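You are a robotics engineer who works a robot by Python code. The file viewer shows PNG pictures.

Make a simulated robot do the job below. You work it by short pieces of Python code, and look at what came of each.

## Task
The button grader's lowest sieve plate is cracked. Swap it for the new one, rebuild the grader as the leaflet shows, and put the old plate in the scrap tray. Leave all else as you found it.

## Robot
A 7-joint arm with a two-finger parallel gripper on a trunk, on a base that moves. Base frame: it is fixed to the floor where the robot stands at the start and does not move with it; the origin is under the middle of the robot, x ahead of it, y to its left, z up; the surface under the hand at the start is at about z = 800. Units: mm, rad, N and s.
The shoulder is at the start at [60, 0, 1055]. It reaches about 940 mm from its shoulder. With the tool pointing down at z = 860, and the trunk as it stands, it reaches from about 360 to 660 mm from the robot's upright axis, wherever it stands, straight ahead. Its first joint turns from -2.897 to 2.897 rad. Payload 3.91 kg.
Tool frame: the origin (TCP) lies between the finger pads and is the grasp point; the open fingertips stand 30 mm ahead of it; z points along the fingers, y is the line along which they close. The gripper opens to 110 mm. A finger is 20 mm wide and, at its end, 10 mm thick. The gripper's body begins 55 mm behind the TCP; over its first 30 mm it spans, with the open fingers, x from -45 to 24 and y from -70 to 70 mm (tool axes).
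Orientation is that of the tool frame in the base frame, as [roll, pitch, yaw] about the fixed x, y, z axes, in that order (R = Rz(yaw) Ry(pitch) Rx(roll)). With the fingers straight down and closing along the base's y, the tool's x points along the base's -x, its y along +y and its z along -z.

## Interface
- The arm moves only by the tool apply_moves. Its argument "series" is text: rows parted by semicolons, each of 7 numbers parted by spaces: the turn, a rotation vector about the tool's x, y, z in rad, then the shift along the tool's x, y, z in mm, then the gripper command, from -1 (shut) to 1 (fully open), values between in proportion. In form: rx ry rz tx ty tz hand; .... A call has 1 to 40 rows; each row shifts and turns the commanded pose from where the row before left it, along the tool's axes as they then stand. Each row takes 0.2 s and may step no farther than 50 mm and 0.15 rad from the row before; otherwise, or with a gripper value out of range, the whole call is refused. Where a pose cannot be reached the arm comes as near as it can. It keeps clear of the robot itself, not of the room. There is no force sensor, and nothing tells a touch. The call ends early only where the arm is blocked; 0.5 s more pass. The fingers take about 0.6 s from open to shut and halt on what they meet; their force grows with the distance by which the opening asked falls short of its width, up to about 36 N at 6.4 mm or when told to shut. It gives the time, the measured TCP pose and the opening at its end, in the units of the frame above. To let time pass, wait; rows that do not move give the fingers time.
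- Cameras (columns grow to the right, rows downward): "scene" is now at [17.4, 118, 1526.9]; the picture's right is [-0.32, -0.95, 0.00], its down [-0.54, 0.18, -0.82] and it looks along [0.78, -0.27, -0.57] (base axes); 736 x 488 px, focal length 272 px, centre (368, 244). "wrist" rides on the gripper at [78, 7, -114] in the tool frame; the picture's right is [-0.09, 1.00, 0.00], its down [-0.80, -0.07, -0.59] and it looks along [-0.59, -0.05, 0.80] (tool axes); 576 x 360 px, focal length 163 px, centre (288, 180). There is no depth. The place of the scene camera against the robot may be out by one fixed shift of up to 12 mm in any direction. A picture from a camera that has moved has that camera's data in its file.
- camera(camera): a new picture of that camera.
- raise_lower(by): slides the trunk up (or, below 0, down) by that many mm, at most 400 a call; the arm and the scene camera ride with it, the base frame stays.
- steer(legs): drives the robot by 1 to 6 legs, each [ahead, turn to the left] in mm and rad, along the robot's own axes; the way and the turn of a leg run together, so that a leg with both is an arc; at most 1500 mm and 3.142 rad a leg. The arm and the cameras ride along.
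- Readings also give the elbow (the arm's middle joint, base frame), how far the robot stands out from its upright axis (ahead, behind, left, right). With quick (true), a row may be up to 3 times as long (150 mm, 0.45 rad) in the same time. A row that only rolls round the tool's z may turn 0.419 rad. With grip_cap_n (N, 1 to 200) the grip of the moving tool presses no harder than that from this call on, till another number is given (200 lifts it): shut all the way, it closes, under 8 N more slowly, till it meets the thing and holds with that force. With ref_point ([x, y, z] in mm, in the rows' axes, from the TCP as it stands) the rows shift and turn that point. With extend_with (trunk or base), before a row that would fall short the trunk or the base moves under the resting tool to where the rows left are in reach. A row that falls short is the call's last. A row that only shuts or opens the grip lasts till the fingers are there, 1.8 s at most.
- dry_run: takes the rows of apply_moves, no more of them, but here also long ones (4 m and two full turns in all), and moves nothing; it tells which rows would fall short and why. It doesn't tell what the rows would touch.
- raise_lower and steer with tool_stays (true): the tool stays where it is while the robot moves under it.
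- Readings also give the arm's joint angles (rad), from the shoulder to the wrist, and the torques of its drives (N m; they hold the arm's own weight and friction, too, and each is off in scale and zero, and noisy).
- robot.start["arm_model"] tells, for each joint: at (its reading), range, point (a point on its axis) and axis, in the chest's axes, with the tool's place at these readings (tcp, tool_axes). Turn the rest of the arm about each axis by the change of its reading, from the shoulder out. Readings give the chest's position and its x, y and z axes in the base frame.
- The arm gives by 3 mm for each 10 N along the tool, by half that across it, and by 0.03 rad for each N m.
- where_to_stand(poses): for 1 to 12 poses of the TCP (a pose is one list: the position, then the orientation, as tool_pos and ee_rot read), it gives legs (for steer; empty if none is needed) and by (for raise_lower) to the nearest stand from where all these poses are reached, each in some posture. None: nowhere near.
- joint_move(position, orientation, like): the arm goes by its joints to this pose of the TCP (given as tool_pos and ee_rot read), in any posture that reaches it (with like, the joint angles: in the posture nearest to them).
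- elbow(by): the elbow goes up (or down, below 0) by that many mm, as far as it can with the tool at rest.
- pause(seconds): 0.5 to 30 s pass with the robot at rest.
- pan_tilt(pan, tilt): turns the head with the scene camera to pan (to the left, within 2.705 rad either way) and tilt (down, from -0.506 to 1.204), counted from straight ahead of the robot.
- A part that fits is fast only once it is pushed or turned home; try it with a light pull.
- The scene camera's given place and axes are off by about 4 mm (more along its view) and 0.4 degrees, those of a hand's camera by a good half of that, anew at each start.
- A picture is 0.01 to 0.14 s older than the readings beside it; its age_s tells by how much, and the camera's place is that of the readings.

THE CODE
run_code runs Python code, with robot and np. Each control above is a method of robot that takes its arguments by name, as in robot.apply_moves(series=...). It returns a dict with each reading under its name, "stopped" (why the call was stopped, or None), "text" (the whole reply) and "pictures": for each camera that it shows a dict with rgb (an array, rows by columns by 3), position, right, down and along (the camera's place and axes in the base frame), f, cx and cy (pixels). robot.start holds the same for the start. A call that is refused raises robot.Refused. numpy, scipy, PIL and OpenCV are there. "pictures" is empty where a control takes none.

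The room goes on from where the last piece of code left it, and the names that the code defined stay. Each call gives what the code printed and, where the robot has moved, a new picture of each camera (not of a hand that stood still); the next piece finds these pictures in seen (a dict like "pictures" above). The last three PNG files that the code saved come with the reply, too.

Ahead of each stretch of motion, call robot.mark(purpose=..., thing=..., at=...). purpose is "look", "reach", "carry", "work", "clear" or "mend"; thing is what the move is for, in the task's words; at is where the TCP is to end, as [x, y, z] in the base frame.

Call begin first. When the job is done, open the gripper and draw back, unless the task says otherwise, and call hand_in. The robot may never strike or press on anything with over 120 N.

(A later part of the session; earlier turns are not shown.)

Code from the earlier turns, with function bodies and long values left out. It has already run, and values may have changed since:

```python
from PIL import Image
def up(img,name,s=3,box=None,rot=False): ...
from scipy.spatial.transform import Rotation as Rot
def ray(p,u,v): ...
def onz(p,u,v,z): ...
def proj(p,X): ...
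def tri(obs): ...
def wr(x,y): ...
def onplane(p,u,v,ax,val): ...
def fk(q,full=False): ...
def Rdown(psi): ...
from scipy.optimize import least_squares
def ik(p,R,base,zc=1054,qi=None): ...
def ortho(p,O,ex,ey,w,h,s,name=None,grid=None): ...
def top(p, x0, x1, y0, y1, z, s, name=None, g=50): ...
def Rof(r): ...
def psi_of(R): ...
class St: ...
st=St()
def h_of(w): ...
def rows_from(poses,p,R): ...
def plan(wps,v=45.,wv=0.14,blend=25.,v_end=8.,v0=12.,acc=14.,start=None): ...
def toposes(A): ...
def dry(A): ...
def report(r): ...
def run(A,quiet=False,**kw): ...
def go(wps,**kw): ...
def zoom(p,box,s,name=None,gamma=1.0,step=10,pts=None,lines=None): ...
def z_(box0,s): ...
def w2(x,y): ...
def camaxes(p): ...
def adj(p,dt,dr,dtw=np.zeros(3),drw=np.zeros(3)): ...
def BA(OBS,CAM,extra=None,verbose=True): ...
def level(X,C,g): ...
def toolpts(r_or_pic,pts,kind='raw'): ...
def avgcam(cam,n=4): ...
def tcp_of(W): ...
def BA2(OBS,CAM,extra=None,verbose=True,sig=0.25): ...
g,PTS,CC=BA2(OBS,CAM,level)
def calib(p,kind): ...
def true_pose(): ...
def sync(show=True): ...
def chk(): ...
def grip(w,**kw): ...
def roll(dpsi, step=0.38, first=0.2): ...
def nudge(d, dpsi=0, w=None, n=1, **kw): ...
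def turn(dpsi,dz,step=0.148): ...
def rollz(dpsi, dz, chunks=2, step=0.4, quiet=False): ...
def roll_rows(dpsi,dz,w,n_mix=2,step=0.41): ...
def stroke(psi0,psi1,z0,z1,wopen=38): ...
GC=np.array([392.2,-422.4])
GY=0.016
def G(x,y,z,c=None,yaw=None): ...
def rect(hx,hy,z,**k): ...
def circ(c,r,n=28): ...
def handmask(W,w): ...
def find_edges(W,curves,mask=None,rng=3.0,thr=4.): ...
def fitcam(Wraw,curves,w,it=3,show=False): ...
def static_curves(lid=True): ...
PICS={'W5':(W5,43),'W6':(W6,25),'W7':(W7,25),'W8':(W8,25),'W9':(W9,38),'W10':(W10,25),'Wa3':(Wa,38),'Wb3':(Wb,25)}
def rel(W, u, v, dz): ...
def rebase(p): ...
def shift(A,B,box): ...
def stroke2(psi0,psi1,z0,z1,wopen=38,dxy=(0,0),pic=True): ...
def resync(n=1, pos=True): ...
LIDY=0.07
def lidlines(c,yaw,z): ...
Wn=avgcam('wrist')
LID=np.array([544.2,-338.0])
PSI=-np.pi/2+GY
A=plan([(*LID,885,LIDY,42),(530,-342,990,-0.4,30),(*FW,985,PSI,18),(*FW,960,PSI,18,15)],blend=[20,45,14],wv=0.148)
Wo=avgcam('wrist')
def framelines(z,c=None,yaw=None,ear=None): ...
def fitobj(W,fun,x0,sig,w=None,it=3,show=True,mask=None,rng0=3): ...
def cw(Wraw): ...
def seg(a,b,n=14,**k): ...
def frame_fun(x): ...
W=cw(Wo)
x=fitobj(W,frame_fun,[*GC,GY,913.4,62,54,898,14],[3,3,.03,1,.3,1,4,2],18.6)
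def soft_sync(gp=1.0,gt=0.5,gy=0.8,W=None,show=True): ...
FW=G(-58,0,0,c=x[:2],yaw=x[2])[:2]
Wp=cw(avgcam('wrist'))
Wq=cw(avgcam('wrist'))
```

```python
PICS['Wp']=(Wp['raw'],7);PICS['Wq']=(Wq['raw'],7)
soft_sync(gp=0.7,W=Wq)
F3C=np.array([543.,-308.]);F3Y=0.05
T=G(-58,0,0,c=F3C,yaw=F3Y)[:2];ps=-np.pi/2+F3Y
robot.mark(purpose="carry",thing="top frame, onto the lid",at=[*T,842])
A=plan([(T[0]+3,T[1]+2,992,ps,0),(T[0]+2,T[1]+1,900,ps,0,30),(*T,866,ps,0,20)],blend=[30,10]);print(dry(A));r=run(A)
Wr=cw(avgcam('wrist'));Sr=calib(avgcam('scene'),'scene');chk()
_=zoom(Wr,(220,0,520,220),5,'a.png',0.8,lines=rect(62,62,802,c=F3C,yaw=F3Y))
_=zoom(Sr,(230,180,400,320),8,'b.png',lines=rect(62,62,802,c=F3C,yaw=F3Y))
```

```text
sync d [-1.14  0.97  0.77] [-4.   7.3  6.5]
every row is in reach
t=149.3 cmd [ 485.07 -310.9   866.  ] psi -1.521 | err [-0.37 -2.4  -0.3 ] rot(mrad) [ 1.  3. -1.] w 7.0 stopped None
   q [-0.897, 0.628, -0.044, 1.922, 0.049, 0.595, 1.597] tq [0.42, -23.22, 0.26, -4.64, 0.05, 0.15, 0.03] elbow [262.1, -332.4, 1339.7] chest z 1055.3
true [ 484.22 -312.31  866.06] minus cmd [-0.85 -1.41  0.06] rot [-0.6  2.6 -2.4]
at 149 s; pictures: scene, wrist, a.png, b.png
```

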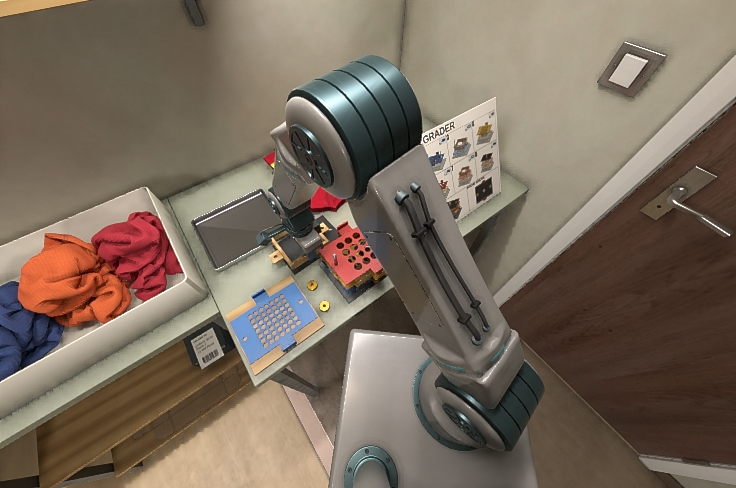

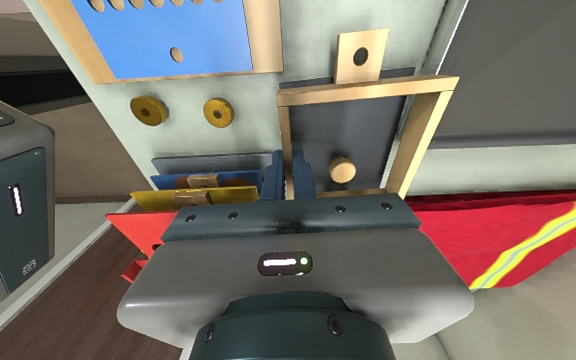

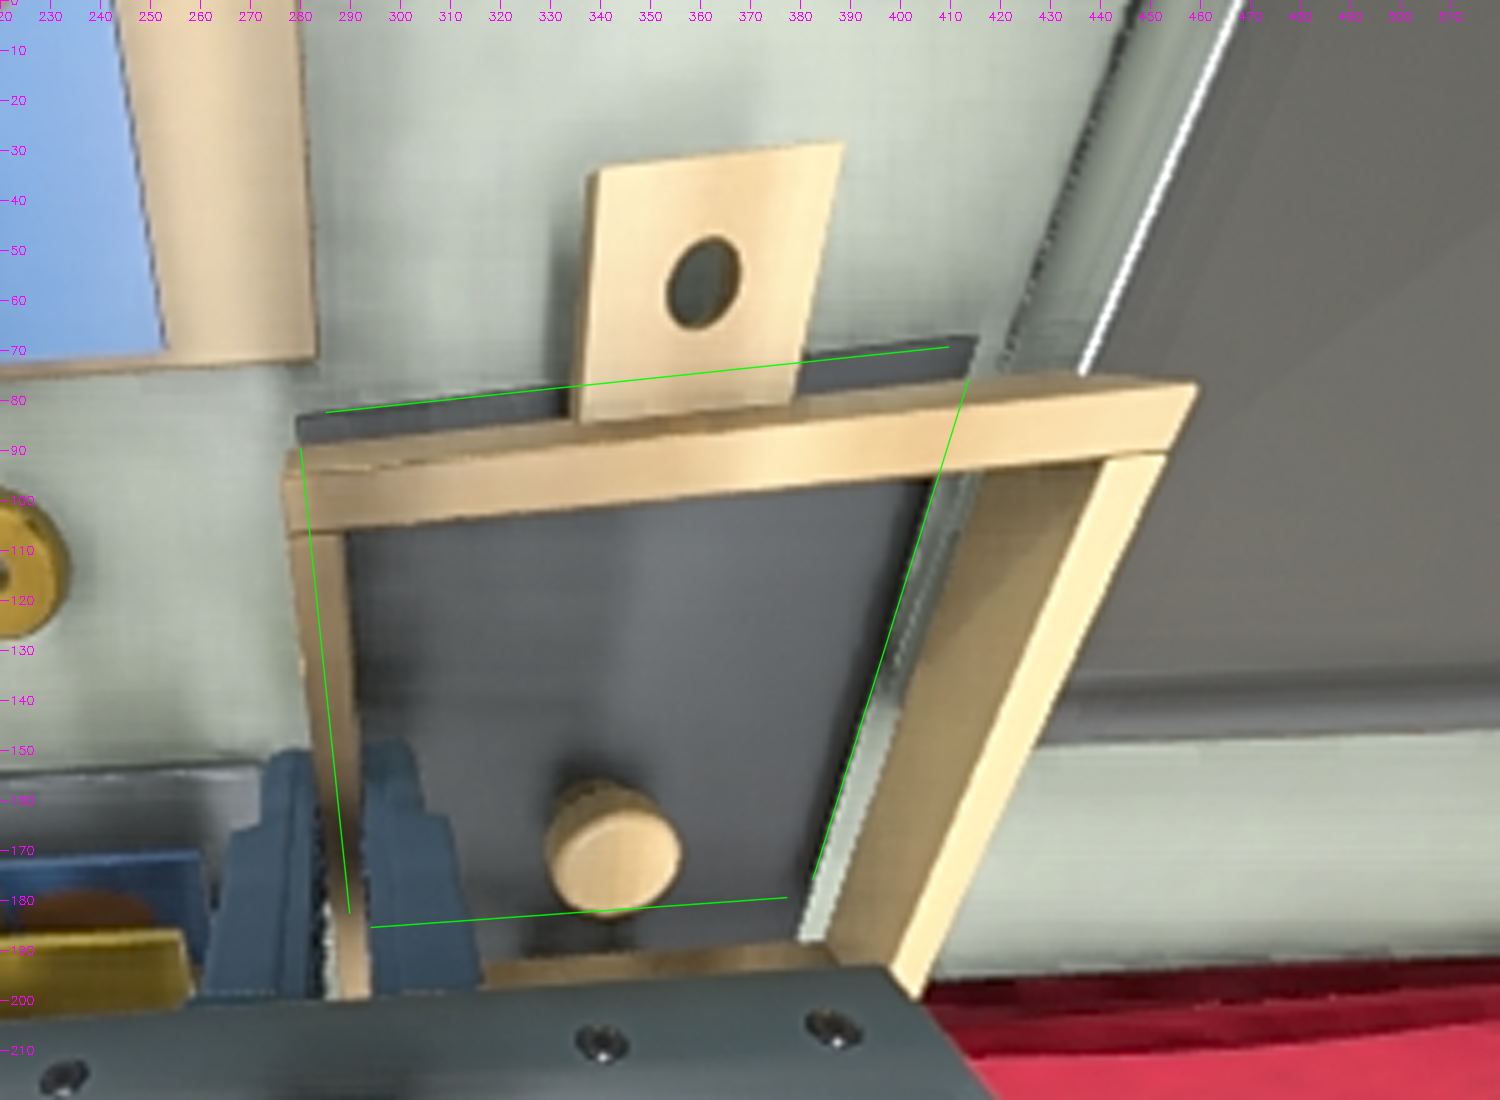

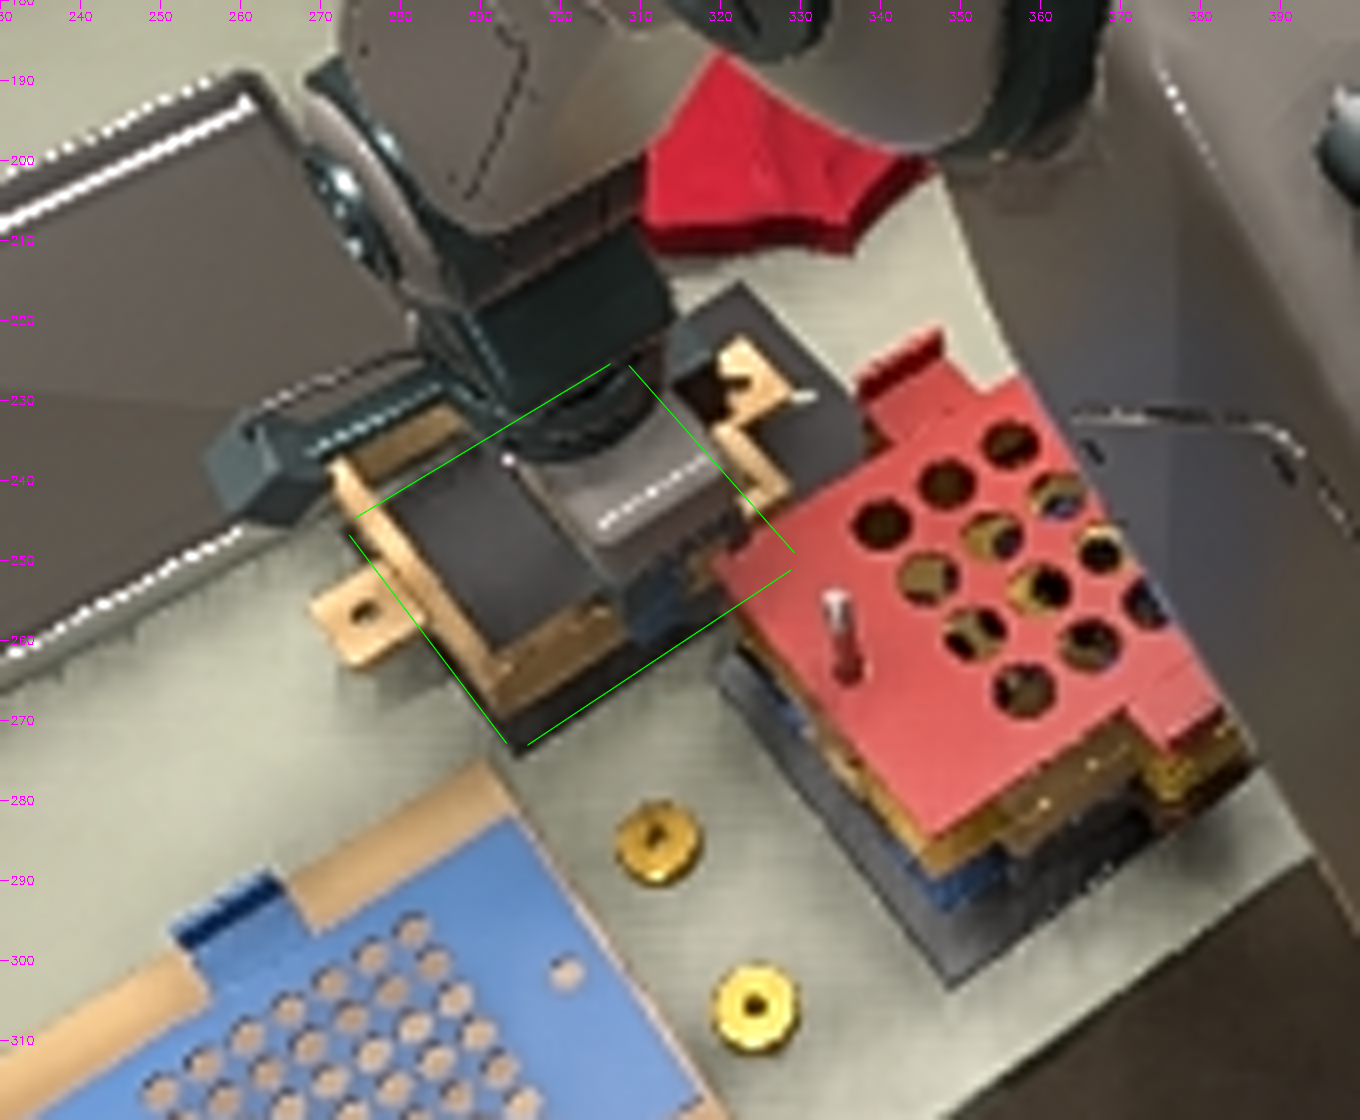

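```python
def settle_check(tq0):
    r=st.last;print('  dz',round(r['tool_pos'][2]-st.p[2],1),'tq2 change',round(r['joint torques'][1]-tq0,1))
tq0=st.last['joint torques'][1]
go([(*T,852,ps,0),(*T,841.0,ps,0)],v=8,v0=5,v_end=3,blend=4);settle_check(tq0)
Ws=cw(avgcam('wrist'));print(Ws['tcp'])
xs=fitobj(Ws,frame_fun,[*F3C,F3Y,828,62,54,812,16],[3,3,.03,2,.1,.1,2,.1],8)
_=zoom(Ws,(220,0,520,220),5,'a.png',0.8)
```

```text
t=150.5 cmd [ 485.07 -310.9   841.  ] psi -1.521 | err [ 0.63 -0.8   1.1 ] rot(mrad) [-2.  1. -3.] w 7.0 stopped None
   q [-0.902, 0.679, -0.045, 1.922, 0.052, 0.543, 1.599] tq [-0.75, -21.37, -0.01, -3.9, -0.05, -0.04, 0.15] elbow [274.3, -332.3, 1326.0] chest z 1055.4
  dz 1.1 tq2 change 1.8
[ 485.5  -310.98  841.44]
fit [543.6016, -309.2539, 0.0451, 826.6458, 62.0159, 54.0615, 809.2187, 15.9855] n 158 med 0.15
at 150 s; pictures: scene, wrist, a.png
```

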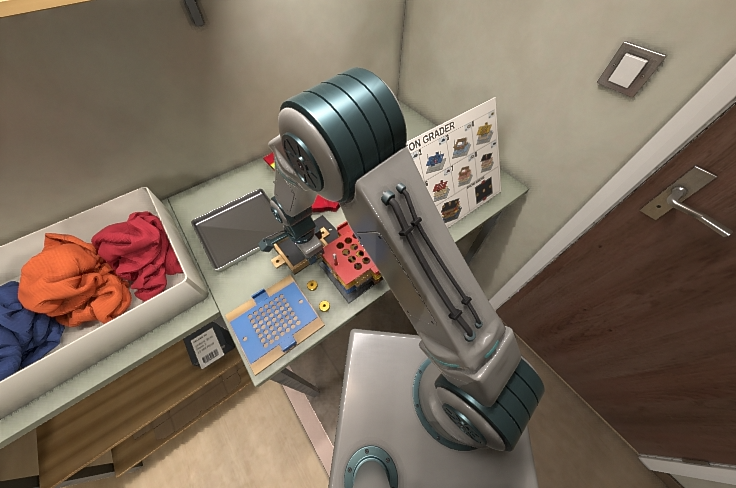

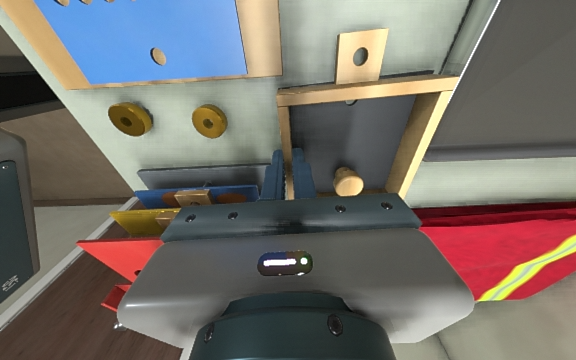

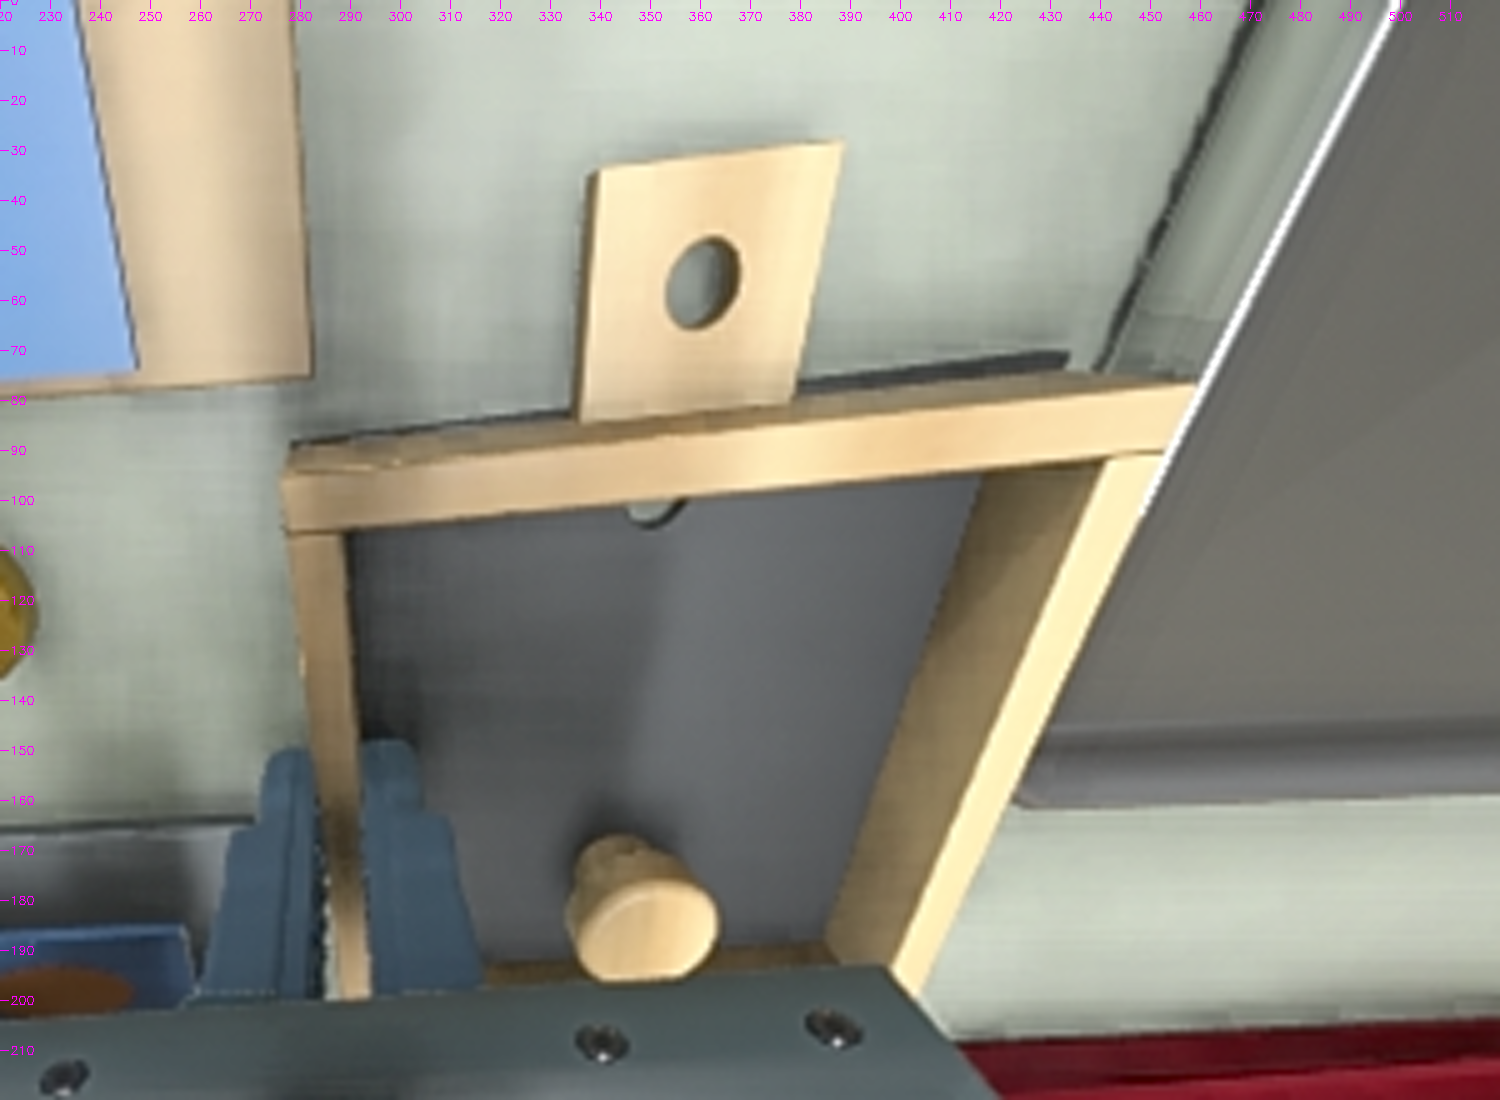

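```python
robot.mark(purpose="clear",thing="top frame",at=[*T,880])
grip(19)
Wt=cw(avgcam('wrist'));xs=fitobj(Wt,frame_fun,xs,[3,3,.03,2,.1,.1,2,.1],19);print(Wt['tcp']);F3=xs.copy()
soft_sync(gp=0.6,W=Wt)
LP=G(84,0,0)[:2]
robot.mark(purpose="reach",thing="red plate, by its far lip",at=[*LP,920])
A=plan([(*T,885,ps,19),(T[0],T[1]-15,960,PSI,20),(*LP,962,PSI,20),(*LP,944,PSI,20,12)],blend=[15,30,10]);print(dry(A));r=run(A)
Wu=cw(avgcam('wrist'))
def plate_fun(x):
    cx,cy,yaw,z,lo,li,lz,lw=x;k=dict(c=(cx,cy),yaw=yaw)
    c=[seg((-62,92,z),(62,92,z),20,**k),seg((-62,-92,z),(62,-92,z),20,**k)]
    for s in(-1,1):
        c+=[seg((s*62,92,z),(s*62,22,z),**k),seg((s*62,-92,z),(s*62,-22,z),**k)]
        c+=[seg((s*lo,-lw,z+lz),(s*lo,lw,z+lz),8,**k),seg((s*li,-lw,z+lz),(s*li,lw,z+lz),8,**k),seg((s*64,lw,z),(s*80,lw,z),5,**k),seg((s*64,-lw,z),(s*80,-lw,z),5,**k)]
    return c+circ(G(0,78,z,**k),5.2,20)
xp=fitobj(Wu,plate_fun,[*GC,GY,886,86,82,15,18],[3,3,.03,2,1,1,1.5,1],20);print(Wu['tcp'],psi_of(Wu['R']))
_=zoom(Wu,(100,20,340,220),7,'a.png',0.8,lines=plate_fun(xp),pts=[PTS['rodL']])
```

```text
grip -> 19.1 t 151.2 None
fit [544.008, -310.4188, 0.0472, 826.887, 62.0339, 54.0417, 809.465, 15.9781] n 180 med 0.15
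[ 486.02 -312.2   840.35]
sync d [ 0.74 -1.1  -0.47] [-2.6  1.4 -2.2]
every row is in reach
t=153.2 cmd [ 476.19 -421.06  944.  ] psi -1.555 | err [-0.69  1.66 -0.4 ] rot(mrad) [-2. -1.  1.] w 19.9 stopped None
   q [-0.716, 0.464, -0.096, 1.93, 0.063, 0.747, 1.391] tq [-0.24, -19.98, -0.11, -5.62, -0.16, 0.16, 0.1] elbow [214.2, -379.6, 1379.3] chest z 1055.3
fit [392.2519, -422.8733, 0.0172, 886.8642, 86.3608, 82.2595, 14.2798, 17.9954] n 127 med 0.12
[ 475.34 -420.2   942.  ] -1.553353729439994
at 153 s; pictures: scene, wrist, a.png
```

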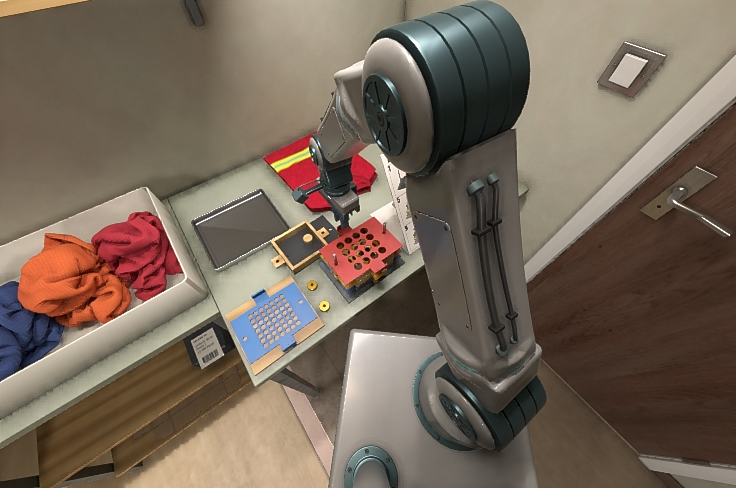

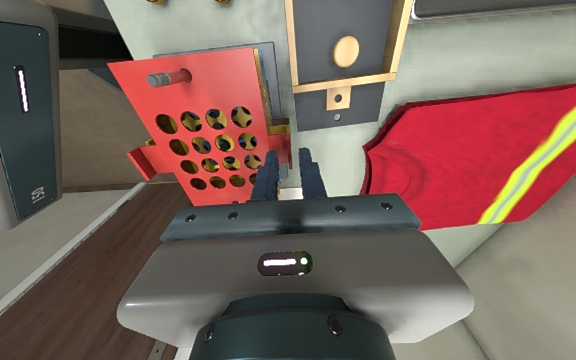

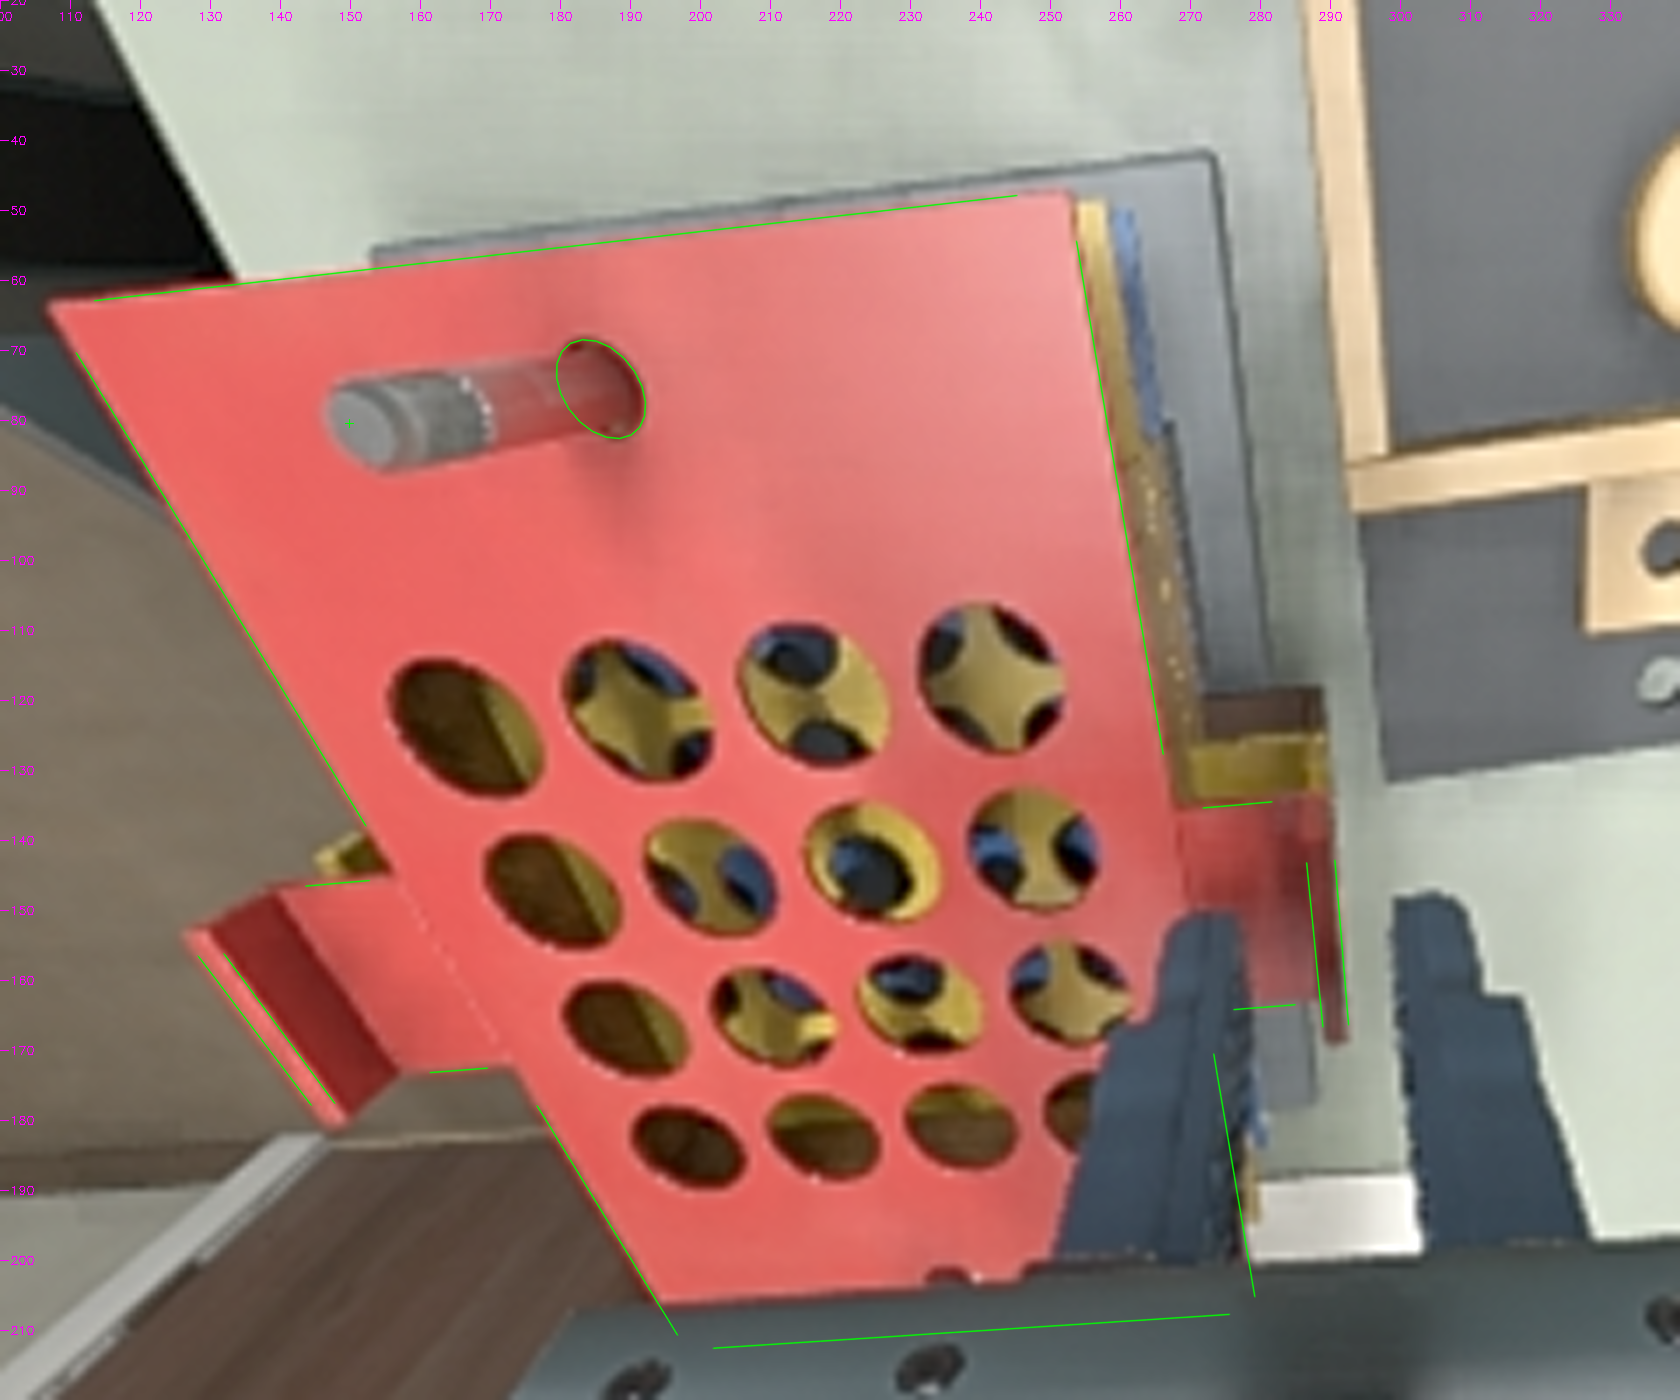

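```python
PICS['Wu']=(Wu['raw'],20)
def rel_sync(W,c_fit,z_fit,c_model,z_model,yaw_fit=None,yaw_model=None):
    # put the belief where the hand is against the fitted part, in the model's terms
    p=W['tcp']+np.r_[np.array(c_model)-np.array(c_fit),z_model-z_fit];print('rel_sync d',p-st.p);st.p=p
def pl(x4): return plate_fun([*x4,86.2,82.2,14.4,18])
rel_sync(Wu,xp[:2],xp[3],GC,886.4)
LP=G(84.2,0,0)[:2]
go([(*LP,932,PSI,18),(*LP,919.5,PSI,16)],v=12,v_end=4,blend=5)
grip(0)
Wv=cw(avgcam('wrist'));xv=fitobj(Wv,pl,[*GC,GY,886.4],[3,3,.03,2],4);print(Wv['tcp'],psi_of(Wv['R']))
robot.mark(purpose="carry",thing="red plate, off the rods",at=[*LP,985])
go([(*LP,930,PSI,0)],v=6,v0=4,v_end=6)
Ww=cw(avgcam('wrist'));xw=fitobj(Ww,pl,[*GC,GY,897],[3,3,.03,2],4);print(Ww['tcp'],psi_of(Ww['R']))
Image.fromarray(np.vstack([zoom(W,(60,20,330,215),5,None,0.8) for W in (Wv,Ww)])).save('a.png')
```

```text
rel_sync d [-0.9   1.33 -2.47]
t=154.5 cmd [ 476.39 -421.05  919.5 ] psi -1.555 | err [0.31 0.05 3.  ] rot(mrad) [-2.  2. -1.] w 15.9 stopped None
   q [-0.712, 0.503, -0.093, 1.937, 0.068, 0.703, 1.388] tq [-0.07, -19.86, 0.03, -5.17, 0.0, 0.02, 0.08] elbow [223.5, -379.4, 1370.6] chest z 1055.3
grip -> 3.4 t 154.8 None
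fit [392.8536, -422.2188, 0.0165, 888.0827] n 103 med 0.13
[ 477.07 -419.95  923.24] -1.5541876035815518
t=155.6 cmd [ 476.39 -421.05  930.  ] psi -1.555 | err [ 2.31 -1.05  2.8 ] rot(mrad) [-2. -3. -1.] w 3.4 stopped None
   q [-0.712, 0.483, -0.094, 1.932, 0.066, 0.724, 1.386] tq [0.79, -21.43, -0.18, -5.27, -0.19, 0.43, 0.02] elbow [215.4, -378.4, 1374.6] chest z 1055.3
fit [392.7092, -423.9221, 0.0227, 897.201] n 97 med 0.20
[ 476.53 -422.06  932.83] -1.5532960140738752
at 156 s; pictures: scene, wrist, a.png
```

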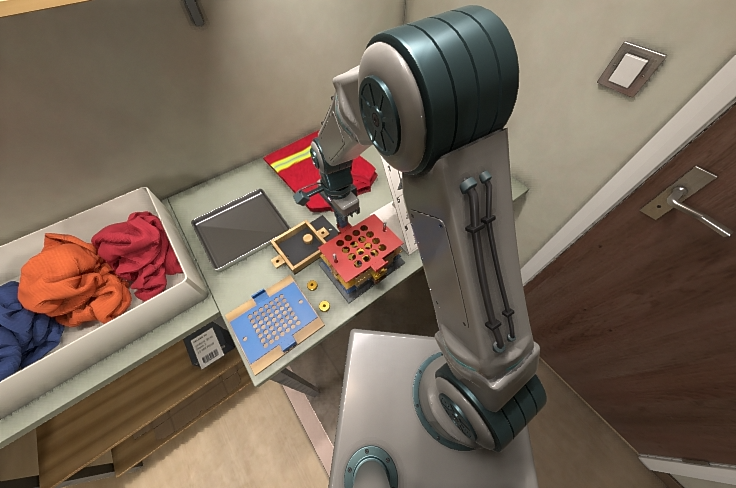

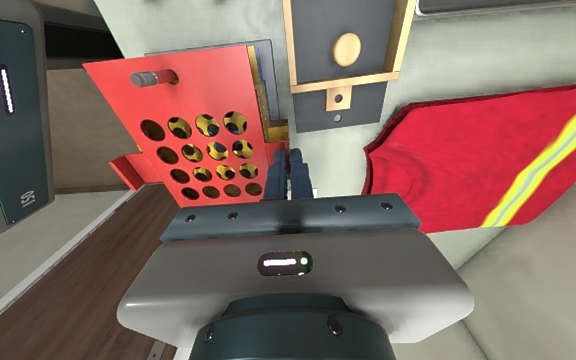

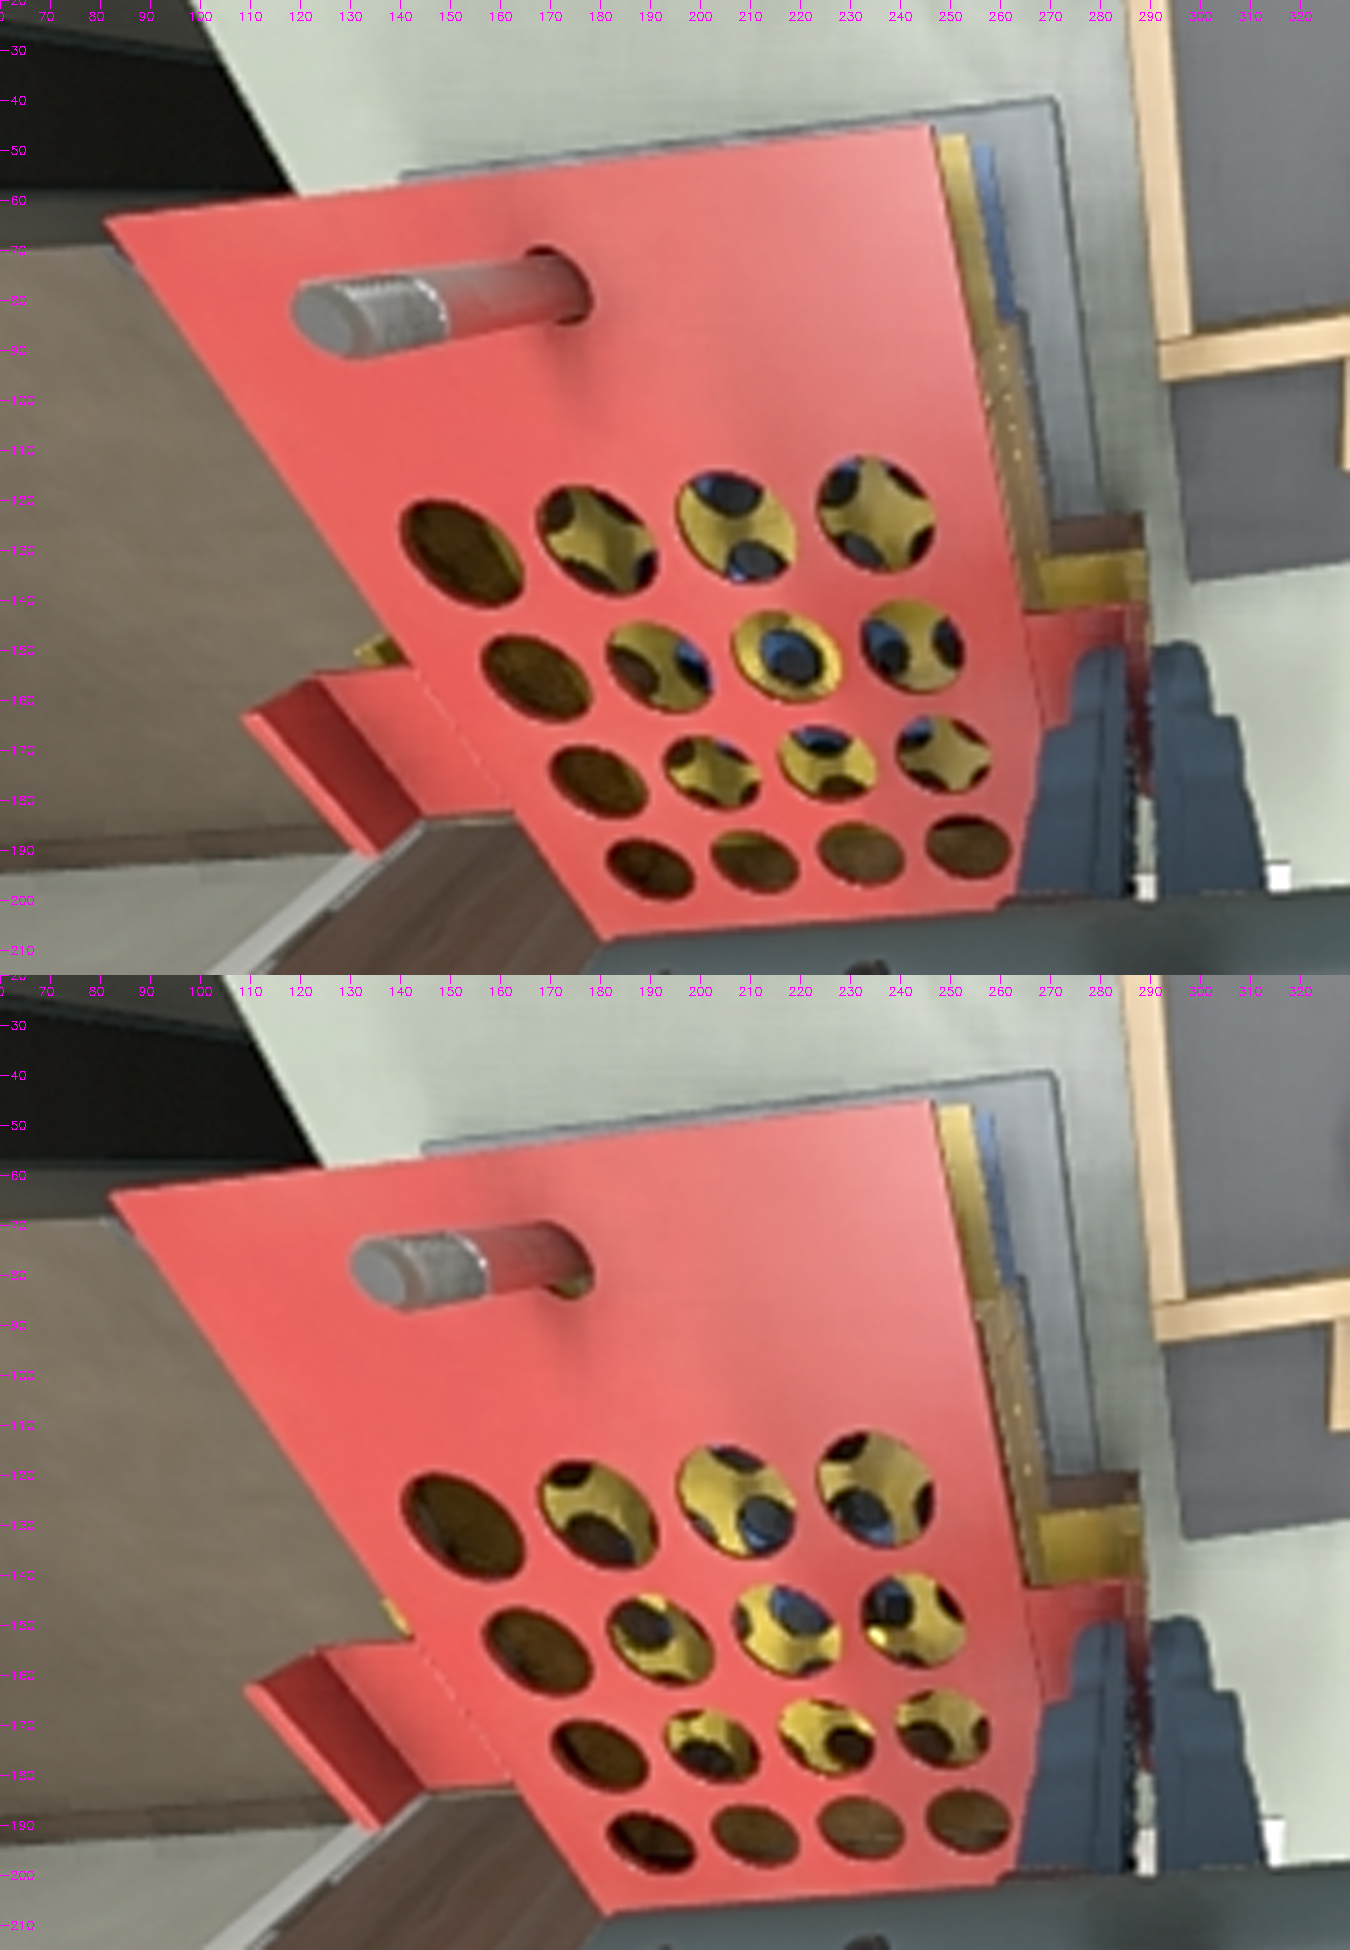

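```python
PICS['Wv']=(Wv['raw'],4);PICS['Ww']=(Ww['raw'],4)
st.p=st.p+[0.6,-0.9,2.0]
PC=np.array([550.,-301.]);T=G(84.2,0,0,c=PC)[:2]
robot.mark(purpose="carry",thing="red plate, onto the pile",at=[*T,865])
A=plan([(*LP,975,PSI,0,12),(*LP,995,PSI,0,20),(T[0]+2,T[1]+2,995,PSI,0),(*T,885,PSI,0,25)],blend=[4,10,35],v0=5);print(len(A),dry(A));r=run(A)
Wx=cw(avgcam('wrist'));Sx=calib(avgcam('scene'),'scene');chk()
xw=fitobj(Wx,pl,[*PC,GY,850],[3,3,.03,3],4);print(Wx['tcp'],psi_of(Wx['R']))
_=zoom(Wx,(60,20,400,215),5,'a.png',0.8)
_=zoom(Sx,(230,180,400,320),8,'b.png')
```

```text
14 every row is in reach
t=158.8 cmd [ 634.19 -299.65  885.  ] psi -1.555 | err [-0.19  0.55  2.6 ] rot(mrad) [-2. -3.  1.] w 3.4 stopped None
   q [-0.897, 0.897, -0.065, 1.292, 0.059, 0.951, 1.628] tq [0.27, -28.91, 0.06, -6.56, 0.05, 0.38, 0.02] elbow [326.0, -325.1, 1261.4] chest z 1055.3
true [ 633.27 -298.66  886.53] minus cmd [-0.92  0.99  1.53] rot [-3.1 -3.2  0.7]
fit [549.1664, -300.8691, 0.0187, 849.6679] n 106 med 0.22
[ 633.27 -298.66  886.53] -1.554100559477089
at 159 s; pictures: scene, wrist, a.png, b.png
```

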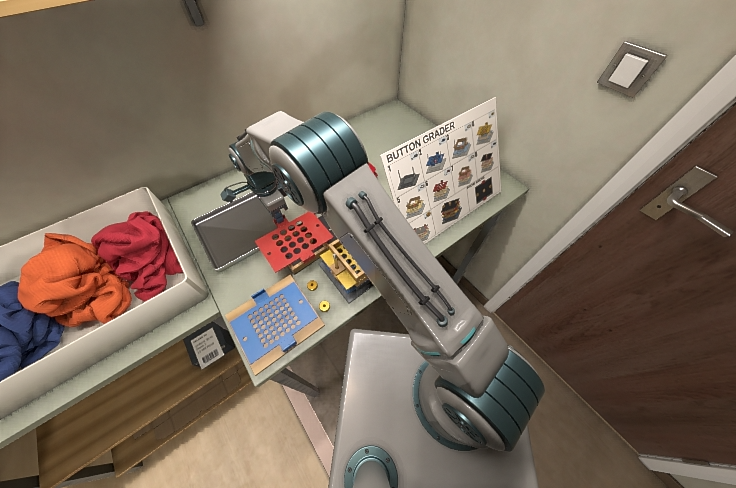

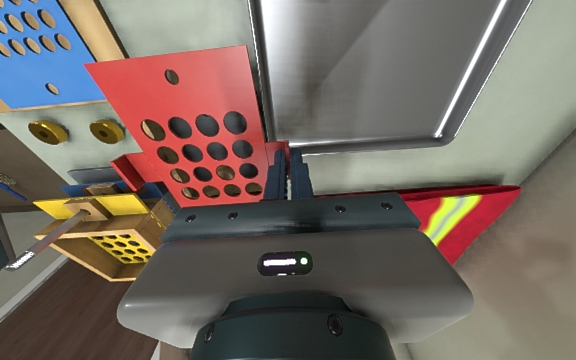

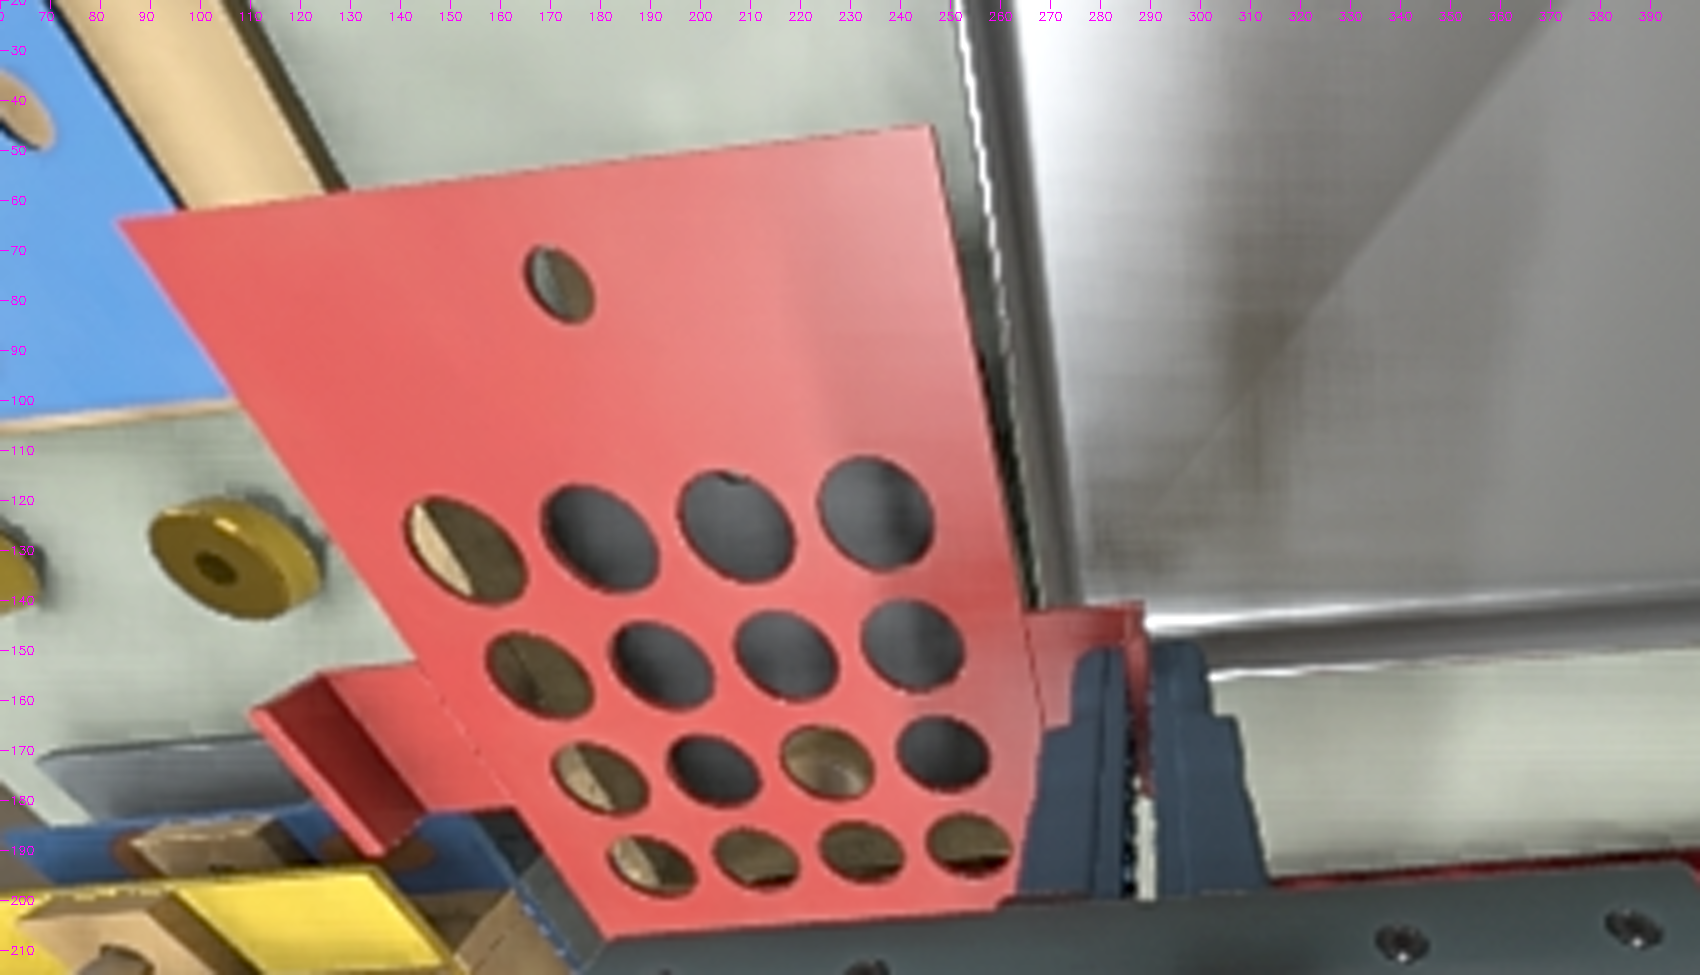

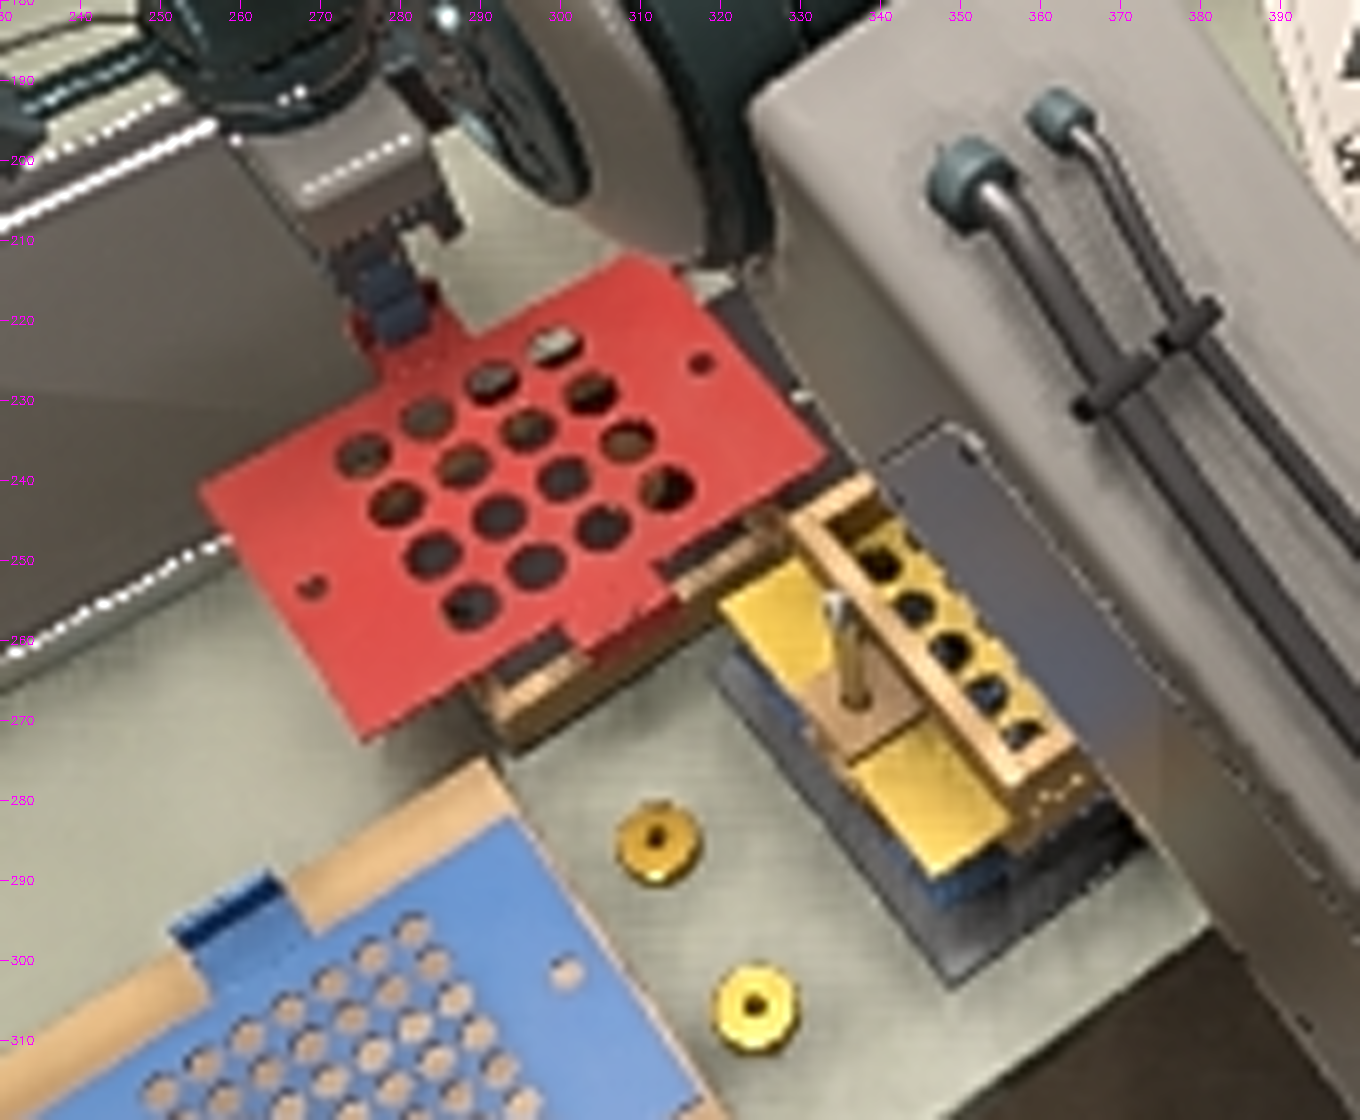

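```python
tq0=st.last['joint torques'][1]
go([(*T,872,PSI,0),(*T,863.0,PSI,0)],v=8,v0=5,v_end=3,blend=4);settle_check(tq0)
Wy=cw(avgcam('wrist'));xw=fitobj(Wy,pl,[*PC,GY,830],[3,3,.03,3],4);print(Wy['tcp'],psi_of(Wy['R']))
def plate6(x):
    cx,cy,yaw,z,tx,ty=x;C=np.array([cx,cy,z]);Rr=Rot.from_rotvec([tx,ty,0]).as_matrix()
    return [(np.array(c)-C)@Rr.T+C for c in pl([cx,cy,yaw,z])]
for W,z in((Wv,888),(Ww,897),(Wx,850),(Wy,830)):
    c=W['tcp'][:2]+[-84.2,-1.3];x6=fitobj(W,plate6,[*c,GY,z,0,0],[3,3,.03,3,.03,.03],4)
_=zoom(Wy,(60,20,400,215),5,'a.png',0.8)
```

```text
t=159.7 cmd [ 634.19 -299.65  863.  ] psi -1.555 | err [ 0.31 -0.85  2.6 ] rot(mrad) [-3.  4.  1.] w 3.4 stopped None
   q [-0.895, 0.93, -0.065, 1.29, 0.061, 0.927, 1.627] tq [-0.21, -27.6, -0.26, -5.81, -0.19, 0.21, 0.1] elbow [333.3, -322.7, 1254.2] chest z 1055.4
  dz 2.6 tq2 change 1.3
fit [550.848, -301.5578, 0.0128, 834.1758] n 73 med 0.24
[ 632.09 -300.92  866.  ] -1.5535619009819792
fit [392.7892, -422.2226, 0.0162, 887.8219, 0.0019, 0.0028] n 103 med 0.11
fit [392.3613, -424.3968, 0.0164, 897.088, 0.0027, -0.0022] n 104 med 0.15
fit [549.3898, -300.8502, 0.0195, 850.5116, -0.005, -0.0099] n 106 med 0.13
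fit [547.9718, -303.1457, 0.0186, 831.6075, -0.0068, 0.0003] n 102 med 0.17
at 160 s; pictures: scene, wrist, a.png
```

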